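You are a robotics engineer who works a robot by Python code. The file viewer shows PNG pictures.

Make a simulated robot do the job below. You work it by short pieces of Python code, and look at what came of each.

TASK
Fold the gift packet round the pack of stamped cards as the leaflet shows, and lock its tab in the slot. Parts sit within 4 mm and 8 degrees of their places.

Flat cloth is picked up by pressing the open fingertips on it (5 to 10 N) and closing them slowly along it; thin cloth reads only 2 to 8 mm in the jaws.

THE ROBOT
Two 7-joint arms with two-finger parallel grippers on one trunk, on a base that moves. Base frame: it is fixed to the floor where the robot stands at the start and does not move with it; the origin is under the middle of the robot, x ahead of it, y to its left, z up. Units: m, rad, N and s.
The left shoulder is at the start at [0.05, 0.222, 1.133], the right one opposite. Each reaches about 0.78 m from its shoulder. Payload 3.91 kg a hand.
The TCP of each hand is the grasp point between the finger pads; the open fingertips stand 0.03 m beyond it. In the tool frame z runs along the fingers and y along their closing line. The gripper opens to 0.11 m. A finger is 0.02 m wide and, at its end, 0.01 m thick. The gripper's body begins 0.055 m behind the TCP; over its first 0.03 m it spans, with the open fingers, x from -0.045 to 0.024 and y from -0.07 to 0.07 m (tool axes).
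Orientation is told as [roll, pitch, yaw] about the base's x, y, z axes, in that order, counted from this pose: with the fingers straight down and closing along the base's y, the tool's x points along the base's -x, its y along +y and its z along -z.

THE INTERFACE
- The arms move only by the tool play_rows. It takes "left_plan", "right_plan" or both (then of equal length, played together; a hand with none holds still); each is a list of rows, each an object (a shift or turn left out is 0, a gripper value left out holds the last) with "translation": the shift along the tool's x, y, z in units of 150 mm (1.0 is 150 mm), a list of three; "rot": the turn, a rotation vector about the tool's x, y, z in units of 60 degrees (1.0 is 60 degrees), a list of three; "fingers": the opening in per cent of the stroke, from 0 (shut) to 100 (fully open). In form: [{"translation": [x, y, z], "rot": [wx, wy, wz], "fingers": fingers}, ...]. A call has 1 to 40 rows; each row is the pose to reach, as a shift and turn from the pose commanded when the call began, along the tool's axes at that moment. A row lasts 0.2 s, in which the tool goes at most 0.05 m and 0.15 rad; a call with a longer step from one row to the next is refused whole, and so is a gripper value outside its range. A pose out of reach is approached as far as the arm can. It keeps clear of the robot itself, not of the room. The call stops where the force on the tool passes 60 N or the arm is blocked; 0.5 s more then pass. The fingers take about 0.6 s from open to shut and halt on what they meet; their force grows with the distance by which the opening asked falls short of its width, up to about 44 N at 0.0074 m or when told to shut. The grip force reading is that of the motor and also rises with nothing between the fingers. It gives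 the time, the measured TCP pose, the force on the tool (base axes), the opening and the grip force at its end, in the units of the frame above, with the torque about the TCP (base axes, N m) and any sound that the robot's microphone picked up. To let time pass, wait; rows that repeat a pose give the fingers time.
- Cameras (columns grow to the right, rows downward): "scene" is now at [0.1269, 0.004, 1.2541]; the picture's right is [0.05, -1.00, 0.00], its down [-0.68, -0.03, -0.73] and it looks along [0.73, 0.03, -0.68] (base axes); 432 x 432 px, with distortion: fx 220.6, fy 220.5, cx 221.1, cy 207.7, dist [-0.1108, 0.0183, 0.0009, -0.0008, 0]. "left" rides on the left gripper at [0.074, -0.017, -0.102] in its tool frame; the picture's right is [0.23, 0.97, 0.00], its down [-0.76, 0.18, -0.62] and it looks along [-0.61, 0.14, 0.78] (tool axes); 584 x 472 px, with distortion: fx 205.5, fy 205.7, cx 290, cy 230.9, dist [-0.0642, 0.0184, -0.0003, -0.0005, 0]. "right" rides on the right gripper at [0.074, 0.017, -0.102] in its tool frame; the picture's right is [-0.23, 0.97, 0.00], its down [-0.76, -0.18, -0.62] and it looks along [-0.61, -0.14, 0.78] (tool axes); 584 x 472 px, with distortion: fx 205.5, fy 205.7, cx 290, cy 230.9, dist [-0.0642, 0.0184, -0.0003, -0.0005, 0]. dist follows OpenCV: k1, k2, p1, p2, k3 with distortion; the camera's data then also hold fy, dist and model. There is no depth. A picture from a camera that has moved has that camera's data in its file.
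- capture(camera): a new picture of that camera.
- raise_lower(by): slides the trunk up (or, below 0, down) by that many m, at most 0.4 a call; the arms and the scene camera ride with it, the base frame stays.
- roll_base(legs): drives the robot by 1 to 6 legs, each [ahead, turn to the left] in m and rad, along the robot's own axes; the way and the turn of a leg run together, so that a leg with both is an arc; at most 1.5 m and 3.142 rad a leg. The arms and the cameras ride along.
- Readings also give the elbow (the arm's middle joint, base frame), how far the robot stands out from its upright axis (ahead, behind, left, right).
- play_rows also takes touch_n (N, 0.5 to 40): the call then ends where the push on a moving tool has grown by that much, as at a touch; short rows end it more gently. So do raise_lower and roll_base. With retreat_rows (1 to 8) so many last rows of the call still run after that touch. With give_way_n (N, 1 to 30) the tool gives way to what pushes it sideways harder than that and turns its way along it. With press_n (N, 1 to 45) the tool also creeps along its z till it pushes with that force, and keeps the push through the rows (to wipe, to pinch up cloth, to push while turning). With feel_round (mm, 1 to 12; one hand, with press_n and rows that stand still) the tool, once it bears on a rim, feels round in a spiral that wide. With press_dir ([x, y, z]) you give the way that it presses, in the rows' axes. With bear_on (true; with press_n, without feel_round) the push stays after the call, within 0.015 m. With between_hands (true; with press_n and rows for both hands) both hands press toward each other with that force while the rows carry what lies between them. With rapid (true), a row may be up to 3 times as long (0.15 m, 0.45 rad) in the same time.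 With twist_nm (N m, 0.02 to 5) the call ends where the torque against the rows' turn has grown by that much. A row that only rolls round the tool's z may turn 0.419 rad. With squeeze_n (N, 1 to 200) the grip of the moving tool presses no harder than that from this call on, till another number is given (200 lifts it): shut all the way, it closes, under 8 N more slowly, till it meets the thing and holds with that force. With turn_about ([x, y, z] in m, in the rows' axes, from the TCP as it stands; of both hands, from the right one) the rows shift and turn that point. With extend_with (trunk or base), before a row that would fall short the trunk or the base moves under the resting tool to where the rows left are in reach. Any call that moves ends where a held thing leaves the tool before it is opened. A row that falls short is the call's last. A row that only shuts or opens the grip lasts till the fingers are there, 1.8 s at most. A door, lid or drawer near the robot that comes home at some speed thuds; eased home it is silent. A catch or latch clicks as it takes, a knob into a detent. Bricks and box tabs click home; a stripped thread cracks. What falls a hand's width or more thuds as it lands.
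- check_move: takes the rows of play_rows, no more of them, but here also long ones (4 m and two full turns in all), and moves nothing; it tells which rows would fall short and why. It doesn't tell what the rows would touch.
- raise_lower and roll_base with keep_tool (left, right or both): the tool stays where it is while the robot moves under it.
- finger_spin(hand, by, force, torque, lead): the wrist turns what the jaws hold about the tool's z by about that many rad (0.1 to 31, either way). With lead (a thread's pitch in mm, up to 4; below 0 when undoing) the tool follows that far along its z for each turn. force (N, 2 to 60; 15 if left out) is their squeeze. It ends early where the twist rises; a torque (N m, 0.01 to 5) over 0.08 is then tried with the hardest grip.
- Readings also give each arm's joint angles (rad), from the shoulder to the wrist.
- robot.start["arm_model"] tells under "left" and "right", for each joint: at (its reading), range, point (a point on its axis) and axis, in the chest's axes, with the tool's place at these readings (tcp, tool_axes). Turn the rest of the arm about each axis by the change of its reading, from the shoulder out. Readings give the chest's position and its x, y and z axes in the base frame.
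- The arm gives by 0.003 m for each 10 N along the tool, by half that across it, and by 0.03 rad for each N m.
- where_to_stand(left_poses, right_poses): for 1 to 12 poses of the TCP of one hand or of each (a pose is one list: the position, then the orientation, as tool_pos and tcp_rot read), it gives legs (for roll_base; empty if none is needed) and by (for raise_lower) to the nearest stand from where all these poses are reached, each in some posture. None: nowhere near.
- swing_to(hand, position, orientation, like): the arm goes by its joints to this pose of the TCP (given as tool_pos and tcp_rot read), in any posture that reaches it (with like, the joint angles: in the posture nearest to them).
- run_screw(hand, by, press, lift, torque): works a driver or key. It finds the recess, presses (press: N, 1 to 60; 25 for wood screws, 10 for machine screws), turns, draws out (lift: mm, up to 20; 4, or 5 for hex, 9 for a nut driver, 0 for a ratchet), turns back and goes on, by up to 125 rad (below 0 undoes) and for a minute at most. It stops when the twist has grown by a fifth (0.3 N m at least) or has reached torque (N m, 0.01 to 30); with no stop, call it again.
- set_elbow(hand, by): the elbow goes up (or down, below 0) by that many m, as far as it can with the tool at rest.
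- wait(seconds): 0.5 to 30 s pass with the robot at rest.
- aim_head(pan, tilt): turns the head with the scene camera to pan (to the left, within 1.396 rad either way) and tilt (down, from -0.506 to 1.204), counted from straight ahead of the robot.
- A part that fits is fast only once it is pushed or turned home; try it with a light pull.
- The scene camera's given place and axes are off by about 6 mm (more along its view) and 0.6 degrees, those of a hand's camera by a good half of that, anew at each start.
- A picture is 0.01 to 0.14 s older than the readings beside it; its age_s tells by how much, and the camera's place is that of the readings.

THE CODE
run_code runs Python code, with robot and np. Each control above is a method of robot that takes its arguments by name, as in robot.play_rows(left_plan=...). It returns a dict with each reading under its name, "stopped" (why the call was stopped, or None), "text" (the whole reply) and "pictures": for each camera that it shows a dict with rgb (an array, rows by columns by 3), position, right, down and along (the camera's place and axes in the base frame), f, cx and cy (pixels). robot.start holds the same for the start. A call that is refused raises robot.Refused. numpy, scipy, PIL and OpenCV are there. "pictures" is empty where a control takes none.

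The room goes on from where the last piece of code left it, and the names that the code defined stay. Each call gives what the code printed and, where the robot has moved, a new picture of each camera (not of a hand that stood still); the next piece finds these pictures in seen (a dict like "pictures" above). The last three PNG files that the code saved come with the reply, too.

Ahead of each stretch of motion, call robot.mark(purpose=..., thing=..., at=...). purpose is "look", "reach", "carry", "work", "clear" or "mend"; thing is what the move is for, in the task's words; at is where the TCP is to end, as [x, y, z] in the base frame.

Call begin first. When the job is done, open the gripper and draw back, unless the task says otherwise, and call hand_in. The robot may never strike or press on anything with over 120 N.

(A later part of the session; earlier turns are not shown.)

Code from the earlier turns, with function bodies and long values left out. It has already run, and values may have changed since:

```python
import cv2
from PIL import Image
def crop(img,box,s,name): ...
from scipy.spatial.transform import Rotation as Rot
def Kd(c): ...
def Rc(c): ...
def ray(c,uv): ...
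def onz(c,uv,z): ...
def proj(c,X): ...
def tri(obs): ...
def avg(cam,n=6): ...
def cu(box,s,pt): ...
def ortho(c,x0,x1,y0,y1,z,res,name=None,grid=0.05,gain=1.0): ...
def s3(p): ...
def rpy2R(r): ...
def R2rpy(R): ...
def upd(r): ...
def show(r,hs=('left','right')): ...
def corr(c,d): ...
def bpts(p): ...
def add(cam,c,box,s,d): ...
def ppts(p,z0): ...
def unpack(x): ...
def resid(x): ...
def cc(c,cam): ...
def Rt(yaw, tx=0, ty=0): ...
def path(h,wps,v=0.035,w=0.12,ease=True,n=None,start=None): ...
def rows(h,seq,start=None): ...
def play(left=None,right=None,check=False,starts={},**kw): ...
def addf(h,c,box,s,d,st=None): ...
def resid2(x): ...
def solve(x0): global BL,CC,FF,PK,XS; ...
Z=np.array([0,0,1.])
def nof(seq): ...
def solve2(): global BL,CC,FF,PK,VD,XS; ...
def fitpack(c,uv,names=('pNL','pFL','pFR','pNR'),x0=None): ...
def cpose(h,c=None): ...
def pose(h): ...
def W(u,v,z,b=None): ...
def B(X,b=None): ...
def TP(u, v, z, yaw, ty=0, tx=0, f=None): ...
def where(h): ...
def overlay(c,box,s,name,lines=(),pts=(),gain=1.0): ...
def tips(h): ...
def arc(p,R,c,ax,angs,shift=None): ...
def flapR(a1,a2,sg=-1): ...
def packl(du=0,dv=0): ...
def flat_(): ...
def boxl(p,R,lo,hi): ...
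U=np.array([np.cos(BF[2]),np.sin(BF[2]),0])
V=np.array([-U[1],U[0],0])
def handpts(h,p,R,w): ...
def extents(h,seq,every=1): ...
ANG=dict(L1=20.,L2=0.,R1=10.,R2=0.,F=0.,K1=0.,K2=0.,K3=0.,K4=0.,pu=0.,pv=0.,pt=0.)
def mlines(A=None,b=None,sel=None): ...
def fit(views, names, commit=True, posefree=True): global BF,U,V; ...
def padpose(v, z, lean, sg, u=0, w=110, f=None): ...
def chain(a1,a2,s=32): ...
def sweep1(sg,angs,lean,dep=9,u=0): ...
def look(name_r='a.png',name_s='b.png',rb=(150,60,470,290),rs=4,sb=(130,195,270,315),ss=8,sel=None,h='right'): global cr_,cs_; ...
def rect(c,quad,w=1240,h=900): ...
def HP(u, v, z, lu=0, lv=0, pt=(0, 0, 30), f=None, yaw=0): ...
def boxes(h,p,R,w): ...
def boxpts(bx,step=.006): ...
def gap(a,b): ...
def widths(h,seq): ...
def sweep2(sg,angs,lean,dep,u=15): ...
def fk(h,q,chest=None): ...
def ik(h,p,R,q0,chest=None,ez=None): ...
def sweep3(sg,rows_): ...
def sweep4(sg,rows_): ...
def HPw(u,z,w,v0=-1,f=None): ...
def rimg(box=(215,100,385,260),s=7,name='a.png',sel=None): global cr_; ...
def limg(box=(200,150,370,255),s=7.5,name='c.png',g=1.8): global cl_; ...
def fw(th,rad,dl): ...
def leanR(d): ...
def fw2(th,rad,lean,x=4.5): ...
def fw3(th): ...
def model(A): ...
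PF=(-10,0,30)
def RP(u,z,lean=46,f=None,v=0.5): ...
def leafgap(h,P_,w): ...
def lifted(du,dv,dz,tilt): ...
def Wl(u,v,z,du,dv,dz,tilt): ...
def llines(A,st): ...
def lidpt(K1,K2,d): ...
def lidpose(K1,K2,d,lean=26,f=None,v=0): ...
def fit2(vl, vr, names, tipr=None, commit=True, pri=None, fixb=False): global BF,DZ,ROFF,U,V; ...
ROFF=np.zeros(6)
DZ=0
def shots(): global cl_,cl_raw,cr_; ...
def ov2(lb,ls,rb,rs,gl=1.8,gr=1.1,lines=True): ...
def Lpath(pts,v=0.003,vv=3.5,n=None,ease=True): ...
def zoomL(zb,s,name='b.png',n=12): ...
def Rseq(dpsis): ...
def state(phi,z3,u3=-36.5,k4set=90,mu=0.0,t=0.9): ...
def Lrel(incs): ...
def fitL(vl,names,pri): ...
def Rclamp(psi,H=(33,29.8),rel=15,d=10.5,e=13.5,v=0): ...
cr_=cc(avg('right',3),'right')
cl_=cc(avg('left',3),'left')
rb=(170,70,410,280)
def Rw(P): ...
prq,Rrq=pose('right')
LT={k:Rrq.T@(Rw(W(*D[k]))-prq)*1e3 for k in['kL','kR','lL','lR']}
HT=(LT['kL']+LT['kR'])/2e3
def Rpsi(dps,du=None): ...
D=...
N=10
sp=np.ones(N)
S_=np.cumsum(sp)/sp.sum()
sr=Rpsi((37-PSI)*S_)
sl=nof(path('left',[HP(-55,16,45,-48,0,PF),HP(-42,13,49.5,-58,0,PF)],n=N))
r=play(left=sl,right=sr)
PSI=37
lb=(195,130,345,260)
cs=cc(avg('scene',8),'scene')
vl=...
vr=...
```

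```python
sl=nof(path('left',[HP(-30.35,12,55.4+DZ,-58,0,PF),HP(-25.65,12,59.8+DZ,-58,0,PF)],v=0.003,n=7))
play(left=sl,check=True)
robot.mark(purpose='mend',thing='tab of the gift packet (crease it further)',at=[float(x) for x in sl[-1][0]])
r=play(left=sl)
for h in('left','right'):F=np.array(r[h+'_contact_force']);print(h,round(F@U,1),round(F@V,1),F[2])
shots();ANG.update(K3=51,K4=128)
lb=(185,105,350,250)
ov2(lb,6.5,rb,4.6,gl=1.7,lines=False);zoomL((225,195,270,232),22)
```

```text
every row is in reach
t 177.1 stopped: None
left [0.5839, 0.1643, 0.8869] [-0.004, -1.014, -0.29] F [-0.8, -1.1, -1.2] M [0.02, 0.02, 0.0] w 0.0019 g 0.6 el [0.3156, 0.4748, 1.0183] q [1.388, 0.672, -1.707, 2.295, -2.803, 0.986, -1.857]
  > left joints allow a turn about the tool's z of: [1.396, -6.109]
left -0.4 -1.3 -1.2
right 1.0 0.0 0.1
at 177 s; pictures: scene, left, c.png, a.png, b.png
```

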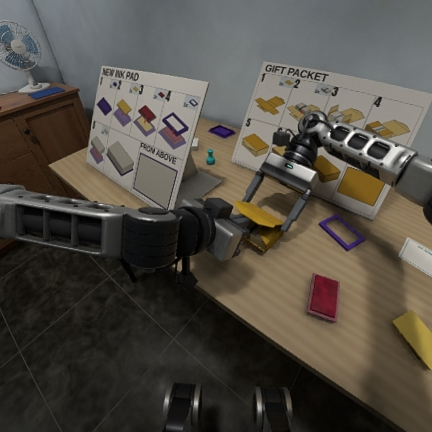

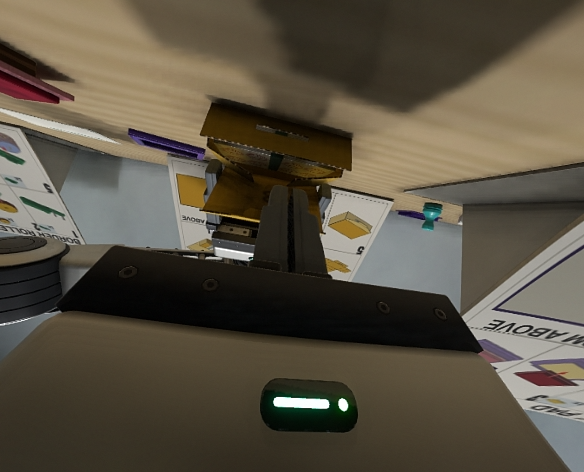

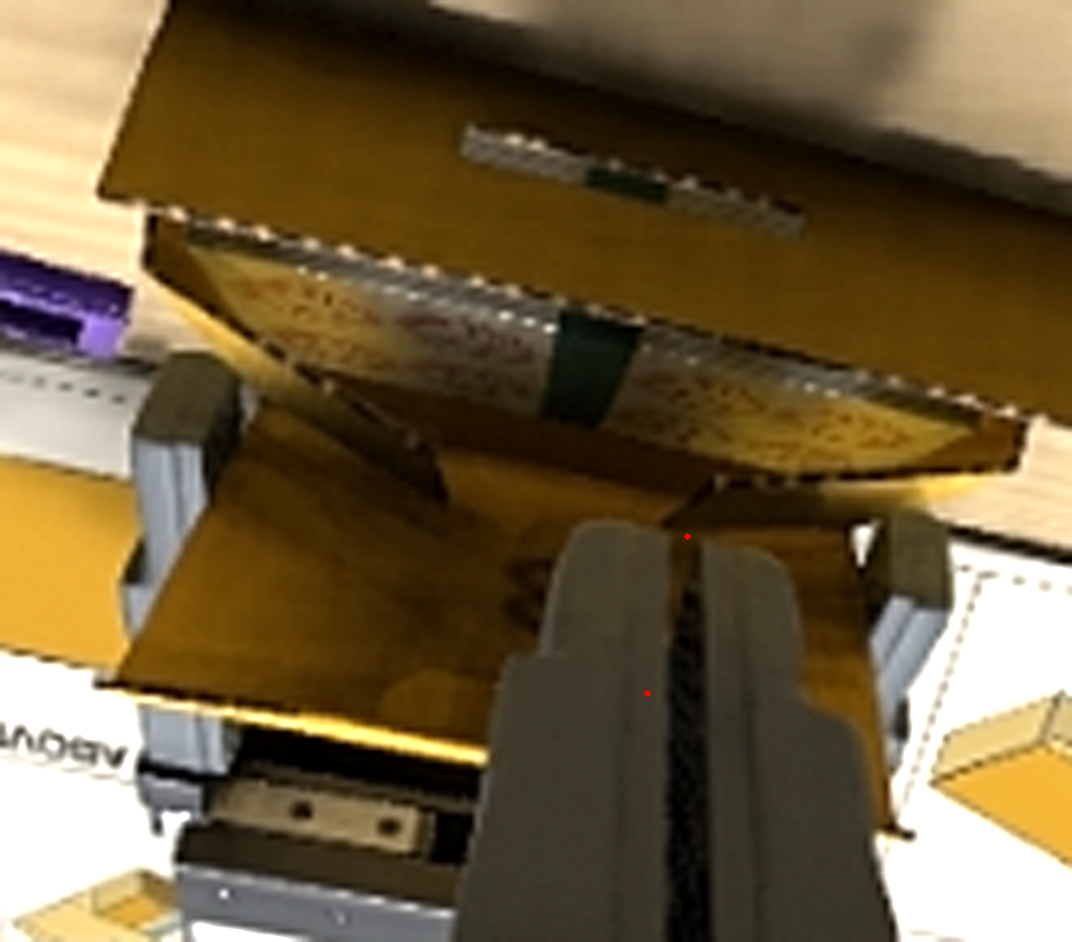

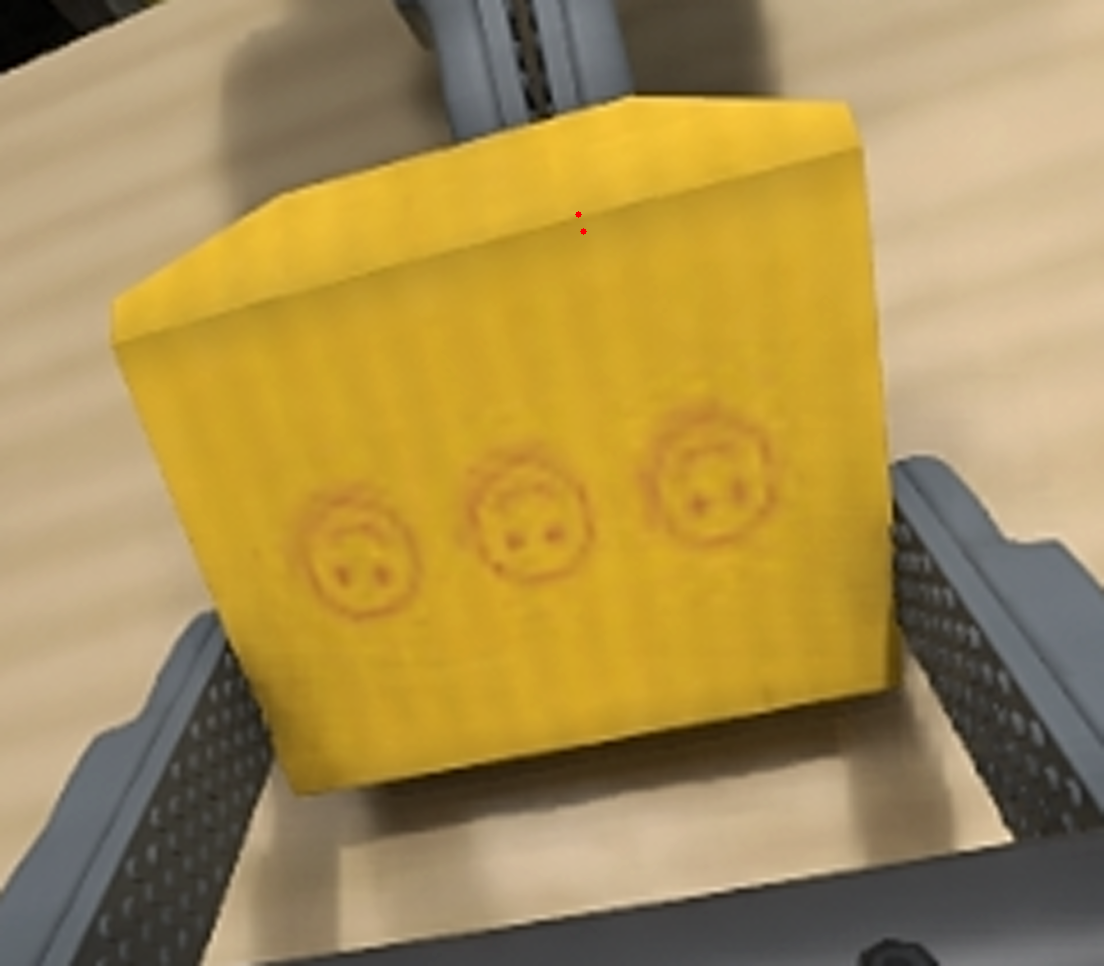

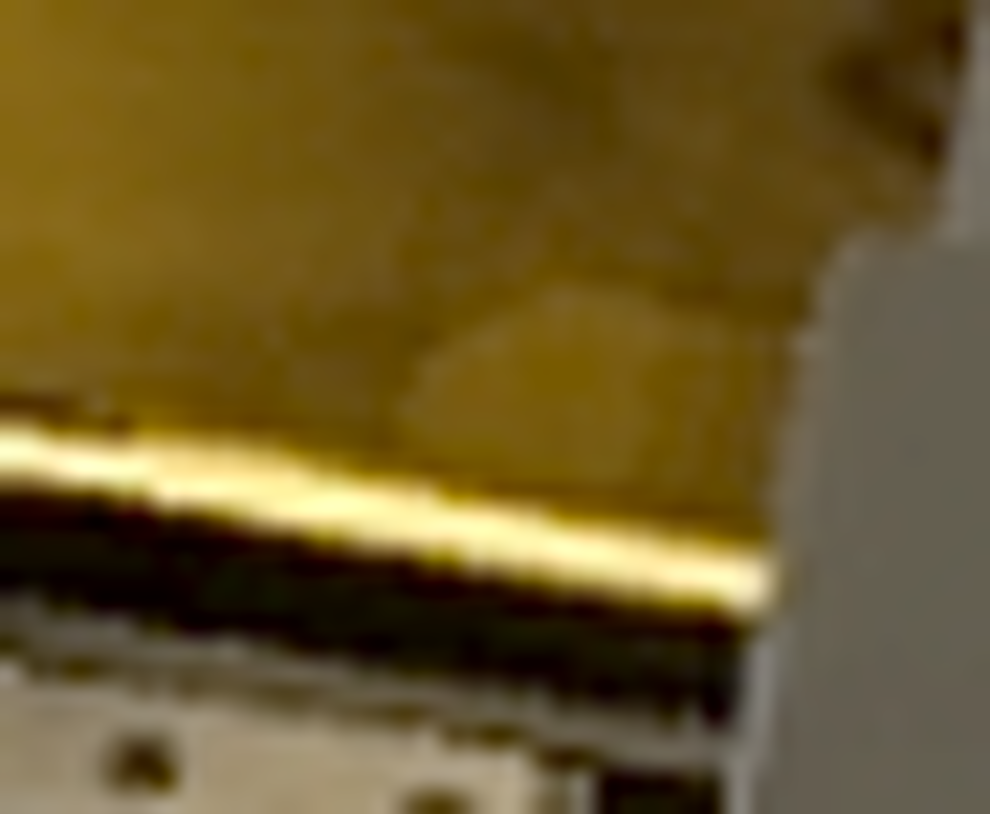

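```python
def z2c(zb,zs,p,box,s):
    x=zb[0]+(p[0]+.5)/zs-.5;y=zb[1]+(p[1]+.5)/zs-.5;return ((x-box[0]+.5)*s-.5,(y-box[1]+.5)*s-.5)
zb=(225,195,270,232)
d={'fR':(97,195),'s0R':(466,125),'s1R':(460,156),'s0L':(806,212),'s1L':(800,238),'wNR':(145,265),'wNL':(1018,465),'mR':(95,682),'mL':(914,835),'nR':(298,712)}
for k,p in{'oR':(392,470),'xR':(408,392),'yR':(545,295)}.items(): d[k]=z2c(zb,22,p,lb,6.5)
vl=(cl_,lb,6.5,d)
vr=(cr_,rb,4.6,{'lR':(112,345),'lL':(862,144),'mR':(113,303),'mL':(848,101),'nR':(279,195),'nL':(633,96),'kR':(299,797),'kL':(902,686)})
s=fit2(vl,vr,['F','K1','K2','K3','K4'],pri={'K1':1,'K2':1,'F':1})
def facegap():
    pL,RL=cpose('left',cl_raw);P=B(pL+RL@np.array(PF)/1e3)[0]-[0,0,DZ];n=RL@np.array([-1.,0,0]);n2=np.array([n@U,n[2]]);t2=np.array([-n2[1],n2[0]])
    for k4 in range(95,141,5):
        D=model(dict(ANG,K4=k4));y=np.array(D['yL'])[[0,2]]-P[[0,2]];print(k4,(y@n2-.45).round(2),(y@t2).round(1),end=' | ')
    D=model(ANG);print('knuckle',((np.array(D['nL'])[[0,2]]-P[[0,2]])@n2-.45).round(2))
facegap();ov2(lb,6.5,rb,4.6,gl=1.7)
```

```text
shift [-0.5  0.7  0. ] sd [0.4 0.3] dz -1.1+-0.2 turn -0.4 {'F': '64.6+-0.8', 'K1': '81.9+-0.8', 'K2': '61.1+-0.8', 'K3': '45.5+-1.0', 'K4': '105.0+-6.4'} roff [-0.6 -0.4  0.8  0.5 -0.6 -0.3] w 4.0 rms 1.07
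{'kL': [38.6, 29.5], 'lL': [-16.8, 71.3], 'nL': [-33.9, 68.8], 'yL': [-31.1, 62.3], 'fL': [-46.0, 24.6], 's0L': [-38.1, 8.0], 's1L': [-39.7, 11.5]}
PF in packet frame [-26.   12.5  59.9]
95 -2.09 6.3 | 100 -1.63 5.9 | 105 -1.14 5.5 | 110 -0.61 5.2 | 115 -0.06 4.9 | 120 0.51 4.7 | 125 1.1 4.5 | 130 1.71 4.4 | 135 2.32 4.3 | 140 2.94 4.3 | knuckle 2.9
at 177 s; pictures: c.png, a.png
```

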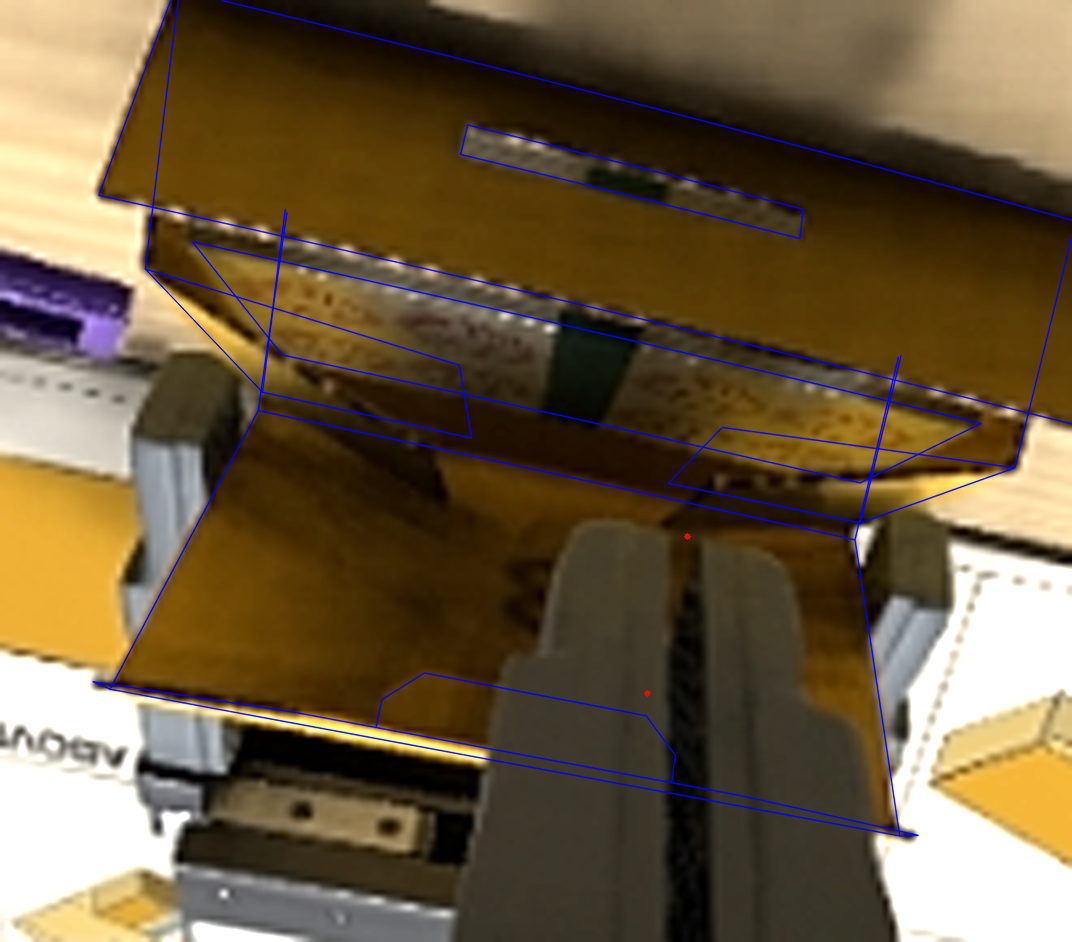

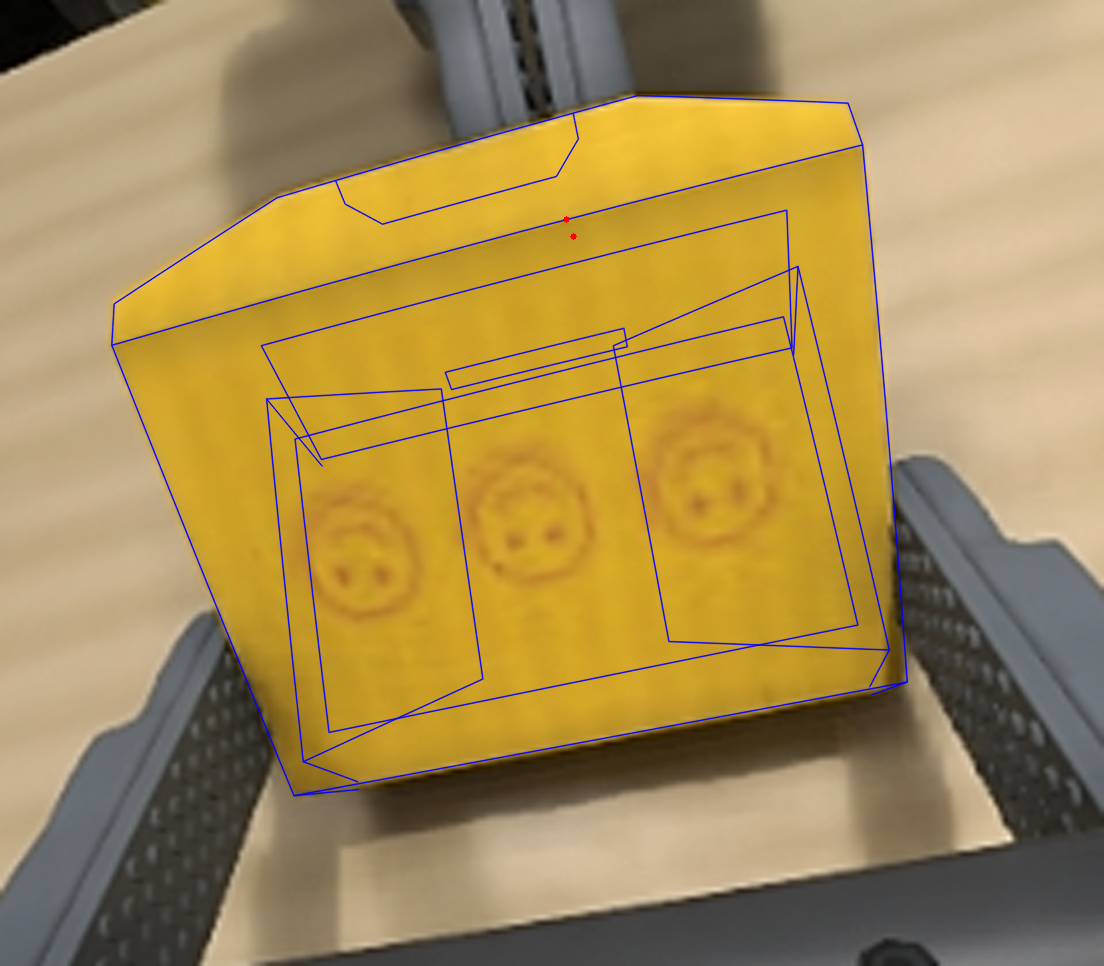

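```python
sl=Lrel([(.8,.2),(2.0,.55),(2.9,.8),(3.3,.9)])
r=play(left=sl)
shots();ANG.update(K3=48,K4=128)
ov2(lb,6.5,rb,4.6,gl=1.7,lines=False)
def zoomC(zb,s,lo=(15,8,0),rng=(55,42,22),n=20,name='b.png'):
    c=avg('left',n);im=c['rgb'][zb[1]:zb[3],zb[0]:zb[2]].astype(float);im=np.clip((im-np.array(lo))/np.array(rng),0,1)*255
    Image.fromarray(cv2.resize(im.astype(np.uint8),None,fx=s,fy=s,interpolation=cv2.INTER_CUBIC)).save(name)
zoomC(zb,22)
```

```text
t 178.2 stopped: None
left [0.5876, 0.1636, 0.8896] [-0.004, -1.014, -0.29] F [-1.0, 0.8, -1.1] M [-0.02, 0.06, -0.04] w 0.0019 g 0.6 el [0.3186, 0.472, 1.0193] q [1.391, 0.665, -1.703, 2.283, -2.794, 0.983, -1.859]
  > left joints allow a turn about the tool's z of: [1.396, -6.109]
at 178 s; pictures: scene, left, c.png, a.png, b.png
```

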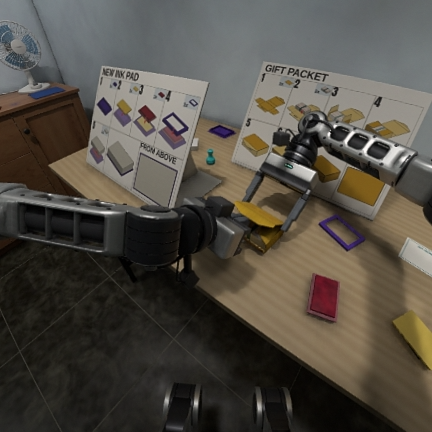

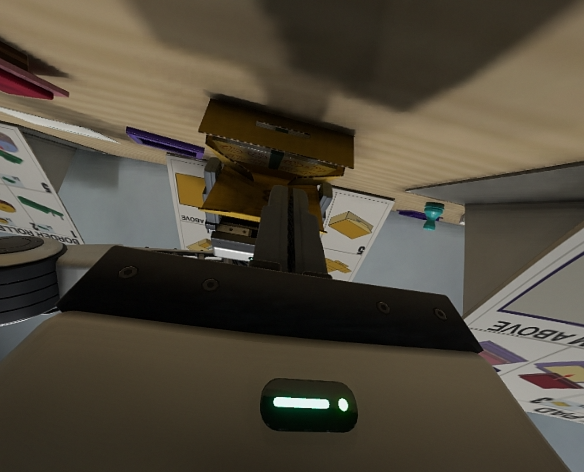

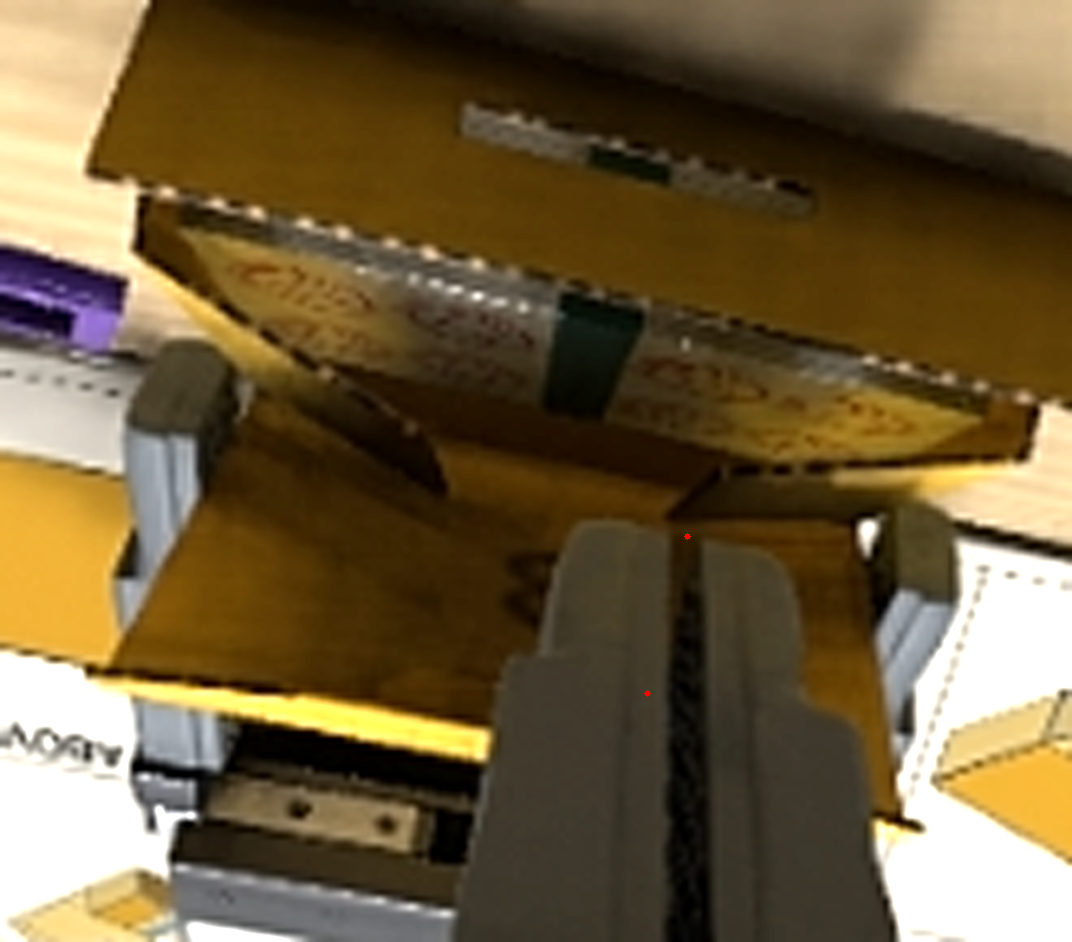

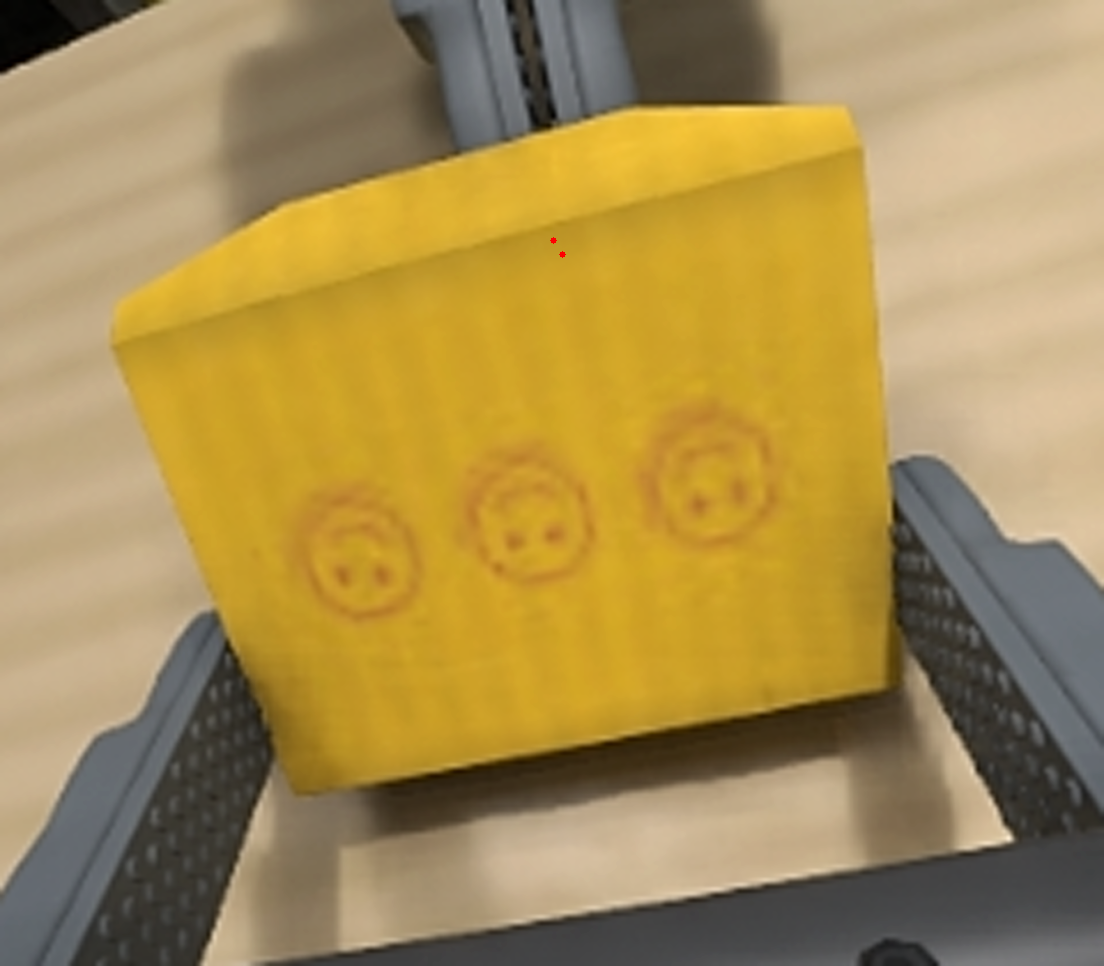

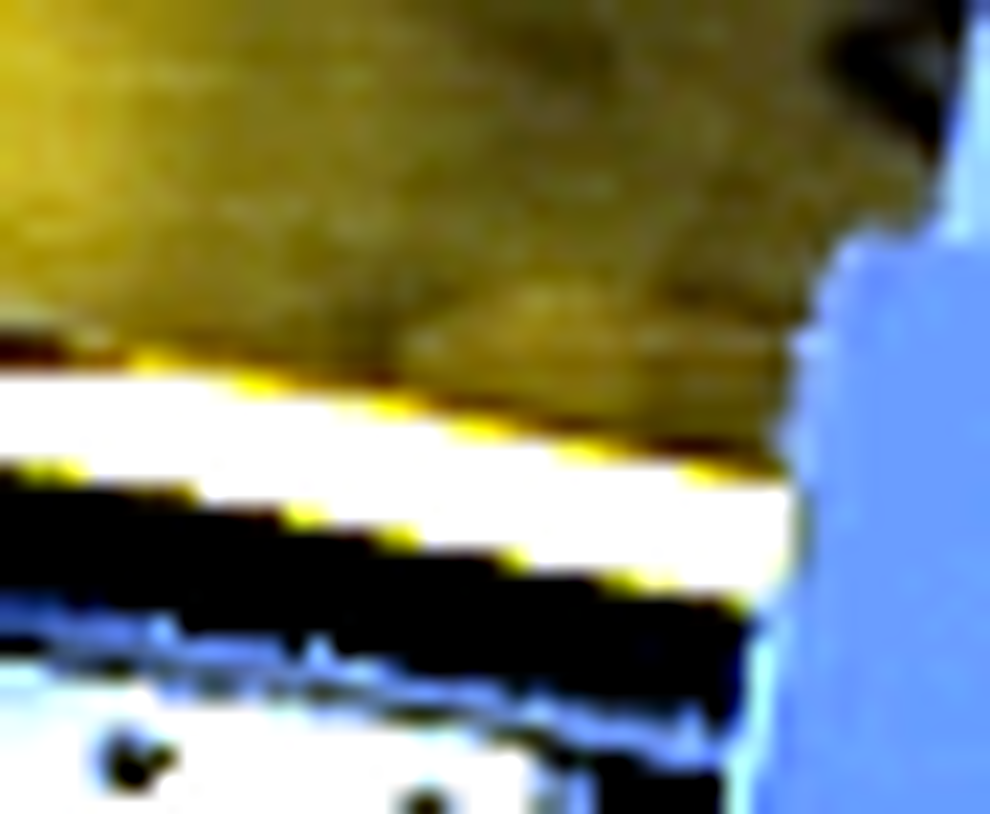

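```python
d={'fR':(85,174),'s0R':(464,102),'s1R':(459,133),'s0L':(815,191),'s1L':(810,218),'wNR':(135,248),'wNL':(1029,455),'mR':(87,672),'mL':(924,828),'nR':(297,694)}
for k,p in{'oR':(385,410),'xR':(402,345),'yR':(540,290)}.items(): d[k]=z2c(zb,22,p,lb,6.5)
vl=(cl_,lb,6.5,d)
vr=(cr_,rb,4.6,{'lR':(112,345),'lL':(862,144),'mR':(116,307),'mL':(848,106),'nR':(284,205),'nL':(636,107),'kR':(299,797),'kL':(902,686)})
s=fit2(vl,vr,['F','K1','K2','K3','K4'],pri={'K1':1,'K2':1,'F':1})
facegap();print('phi',ANG['K1']+ANG['K2']+ANG['K3']-180)
```

```text
shift [-0.2 -2.2  0. ] sd [0.4 0.2] dz -0.6+-0.2 turn 0.1 {'F': '65.1+-0.7', 'K1': '81.1+-0.9', 'K2': '61.7+-0.8', 'K3': '50.6+-1.0', 'K4': '125.8+-3.2'} roff [ 0.   1.8  0.2  0.5 -0.7 -0.4] w 4.0 rms 1.01
{'kL': [39.0, 29.4], 'lL': [-16.2, 71.5], 'nL': [-33.0, 67.5], 'yL': [-27.7, 62.8], 'fL': [-45.7, 24.7], 's0L': [-38.0, 8.0], 's1L': [-39.6, 11.6]}
PF in packet frame [-22.1  12.6  60.6]
95 -5.01 7.4 | 100 -4.51 7.1 | 105 -3.99 6.7 | 110 -3.44 6.5 | 115 -2.86 6.2 | 120 -2.27 6.0 | 125 -1.67 5.9 | 130 -1.05 5.8 | 135 -0.43 5.8 | 140 0.18 5.8 | knuckle -0.47
phi 13.324311934389073
at 178 s; pictures: none, as the robot has not moved
```

```python
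pts=[(-31,12.6,56.5,-57),(-37.5,13.5,60,-56),(-38.5,15,68,-54),(-34.5,16,72.5,-52),(-30.9,16,68.9,-52),(-28.4,16,64.2,-52),(-24.6,16,60.4,-52),(-19.8,16,58.0,-52)]
sl=nof(path('left',[HP(u,v,z+DZ,l,0,PF) for u,v,z,l in pts],v=0.0048))
for (p,R,f) in sl:print((B(p+R@np.array(PF)/1e3)[0]-[0,0,DZ]).round(1),end=' ')
play(left=sl,check=True)
robot.mark(purpose='mend',thing='front flap of the gift packet lid (crease it further)',at=[float(x) for x in sl[-1][0]])
r=play(left=sl)
for h in('left','right'):F=np.array(r[h+'_contact_force']);print(h,round(F@U,1),round(F@V,1),F[2])
shots();ANG.update(K3=108,K4=94)
lb=(180,95,355,245)
ov2(lb,6.3,rb,4.6,gl=1.7,lines=False)
```

```text
[-23.6  12.5  59.3] [-26.8  12.5  57.5] [-30.9  12.6  56.5] [-35.5  13.   57.9] [-37.7  13.8  60.8] [-38.3  14.7  64.9] [-38.4  15.   68.8] [-35.6  15.7  72.2] [-32.4  16.1  71. ] [-29.8  16.   67. ] [-27.6  16.   63.1] [-24.2  16.   60.2] [-21.3  16.   58.6] [-19.8  16.   58. ] every row is in reach
t 181.4 stopped: None
left [0.5915, 0.1651, 0.8896] [0.001, -0.908, -0.303] F [-2.7, 1.0, -0.1] M [0.01, 0.06, 0.01] w 0.0015 g 0.0 el [0.3257, 0.4703, 1.0393] q [1.471, 0.639, -1.705, 2.241, -2.587, 0.986, -1.941]
  > left joints allow a turn about the tool's z of: [1.92, -6.109]
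left -2.9 0.2 -0.1
right 2.5 -0.4 -1.4
at 181 s; pictures: scene, left, c.png, a.png
```

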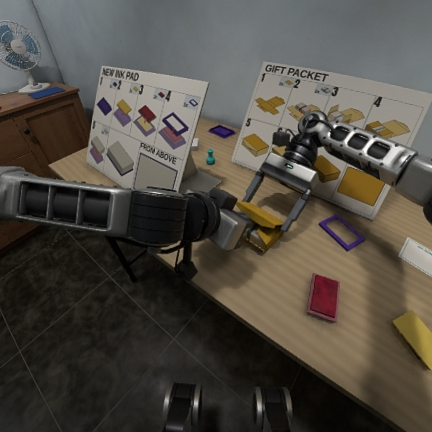

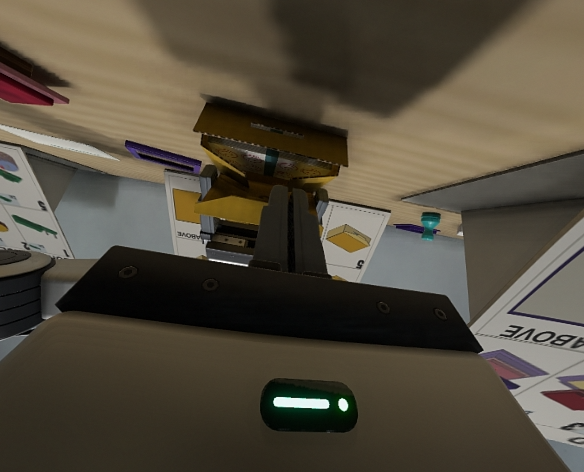

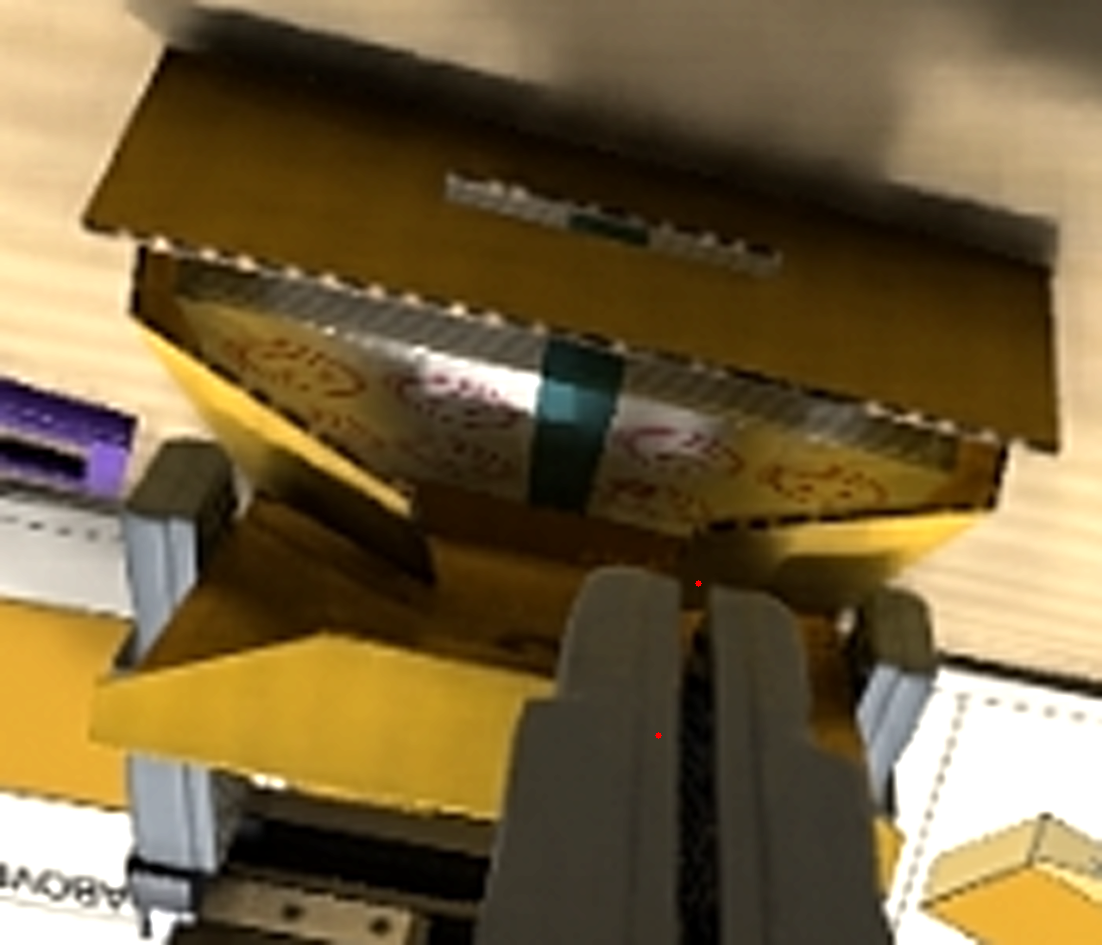

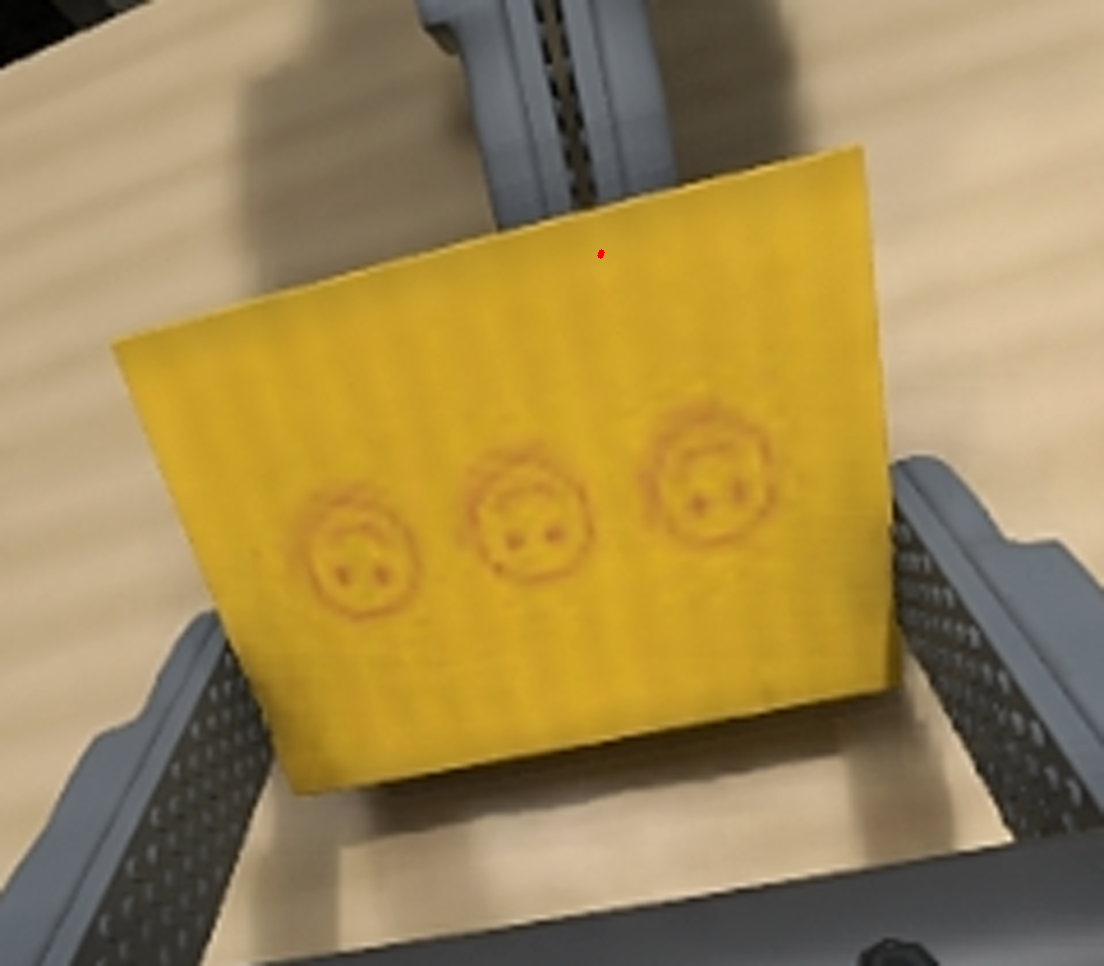

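```python
d={'eR':(168,47),'eL':(1050,265),'fR':(81,224),'fL':(1060,450),'s0R':(450,172),'s1R':(444,197),'s0L':(780,253),'s1L':(778,274),'wNR':(133,312),'wNL':(995,505),'mR':(99,683),'lR':(90,738),'nR':(324,631)}
vl=(cl_,lb,6.3,d)
vr=(cr_,rb,4.6,{'lR':(112,345),'lL':(862,144),'kR':(299,797),'kL':(902,686)})
s=fit2(vl,vr,['F','K1','K2','K3'],pri={'K1':1.5,'K2':1.5,'F':3})
print('phi',ANG['K1']+ANG['K2']+ANG['K3']-180)
ov2(lb,6.3,rb,4.6,gl=1.7)
```

```text
shift [-0.6  1.4  0. ] sd [0.3 0.2] dz -1.0+-0.2 turn -0.1 {'F': '64.6+-0.5', 'K1': '81.2+-0.9', 'K2': '61.9+-0.9', 'K3': '122.8+-4.9'} roff [ 0.4  1.4  0.3  0.3 -0.7 -0.3] w 4.0 rms 0.92
{'kL': [39.0, 29.5], 'lL': [-16.5, 71.2], 'nL': [-17.7, 53.9], 'yL': [-10.6, 53.9], 'fL': [-45.9, 24.6], 's0L': [-38.1, 8.0], 's1L': [-39.7, 11.5]}
PF in packet frame [-19.6  15.7  58.6]
phi 85.81777744531598
at 181 s; pictures: c.png, a.png
```

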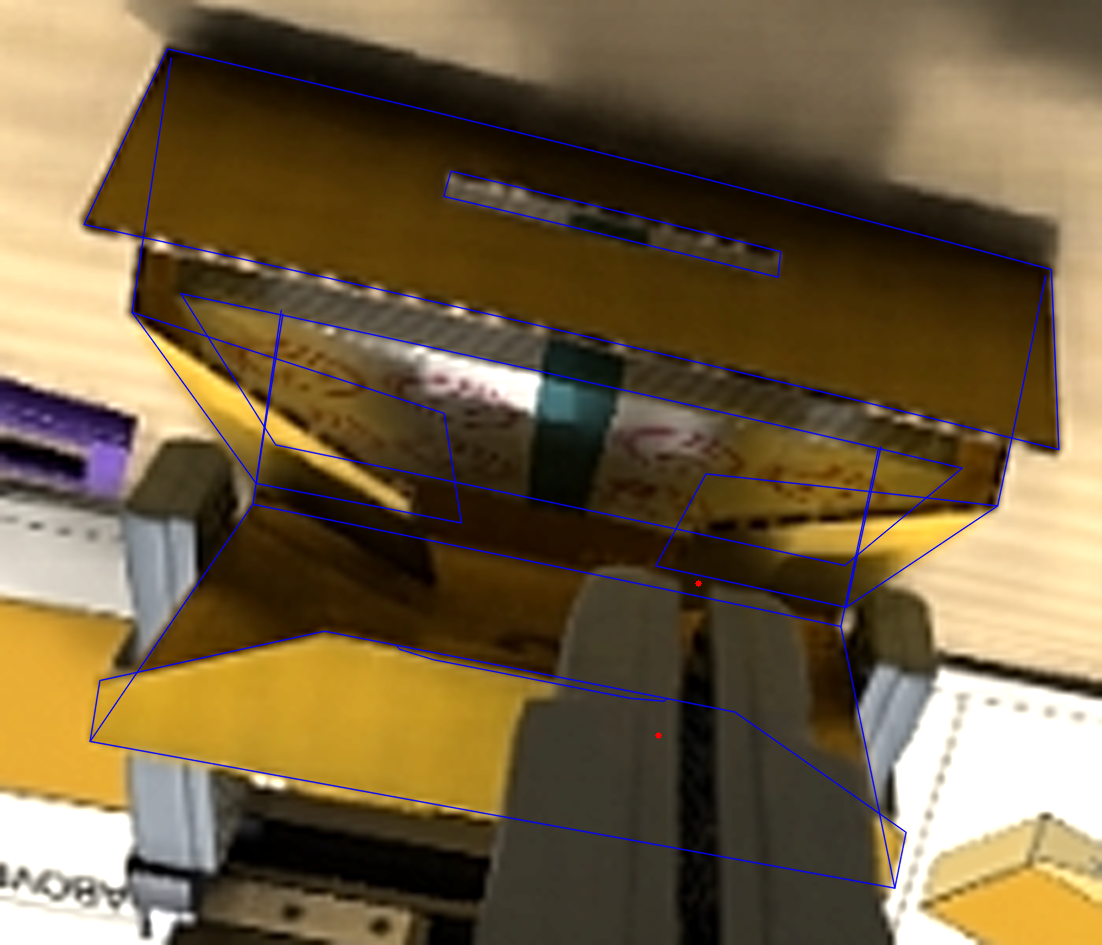

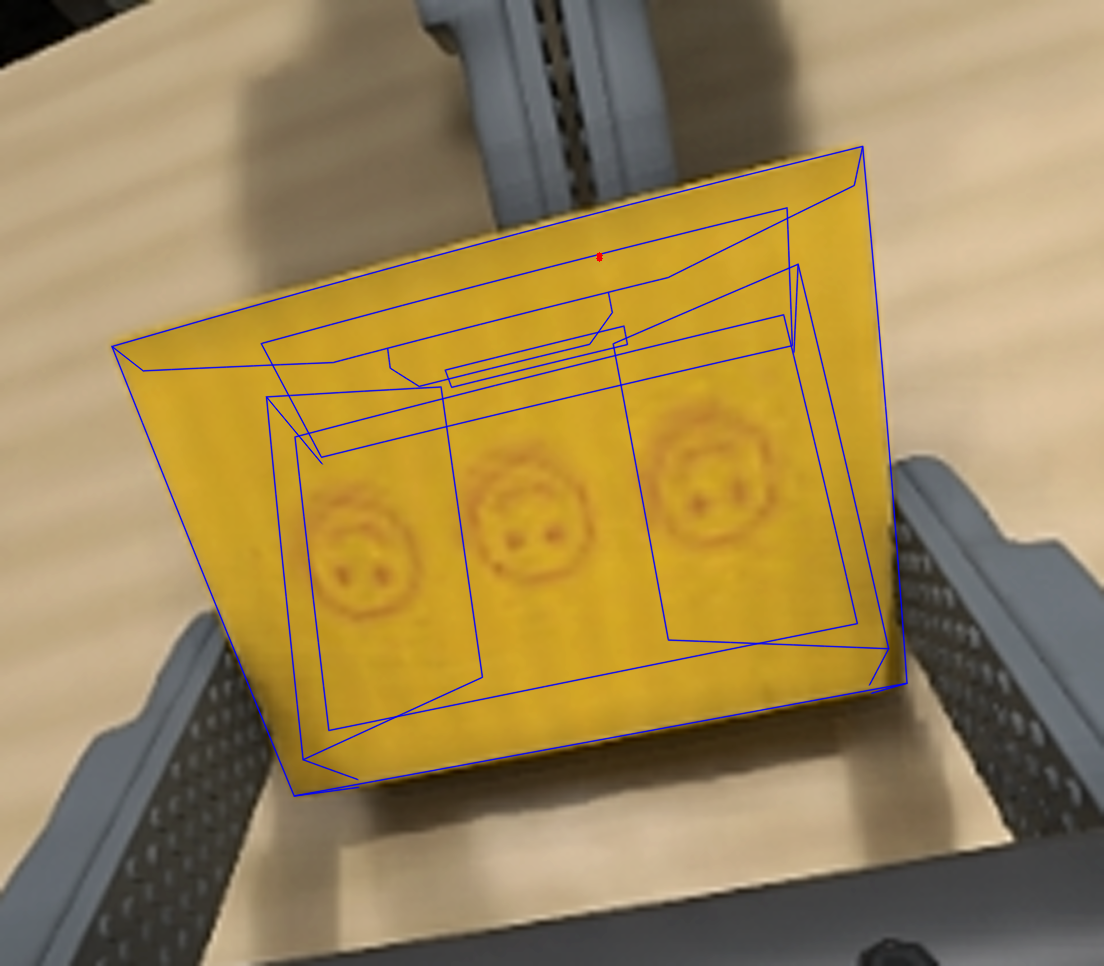

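```python
pts=[(-31,17,58,-51),(-42,22,51,-49),(-50,28,38,-47)]
sl=nof(path('left',[HP(u,v,z+DZ,l,0,PF) for u,v,z,l in pts],v=0.007))
robot.mark(purpose='mend',thing='front wall of the gift packet (hold it upright)',at=[float(x) for x in sl[-1][0]])
r=play(left=sl)
shots();ANG.update(K3=84,K4=94)
lb=(180,140,335,265)
ov2(lb,7,rb,4.6,gl=1.6,lines=False)
cs=cc(avg('scene',8),'scene');overlay(cs,(225,190,295,255),13,'b.png',[],[],1.4)
```

```text
t 183.3 stopped: None
left [0.5674, 0.188, 0.8718] [0.002, -0.829, -0.299] F [0.1, -0.2, -0.4] M [-0.01, -0.01, -0.05] w 0.0018 g 0.1 el [0.3046, 0.4842, 1.0407] q [1.473, 0.723, -1.744, 2.292, -2.532, 0.983, -1.986]
  > left joints allow a turn about the tool's z of: [1.92, -6.283]
at 183 s; pictures: scene, left, c.png, a.png, b.png
```

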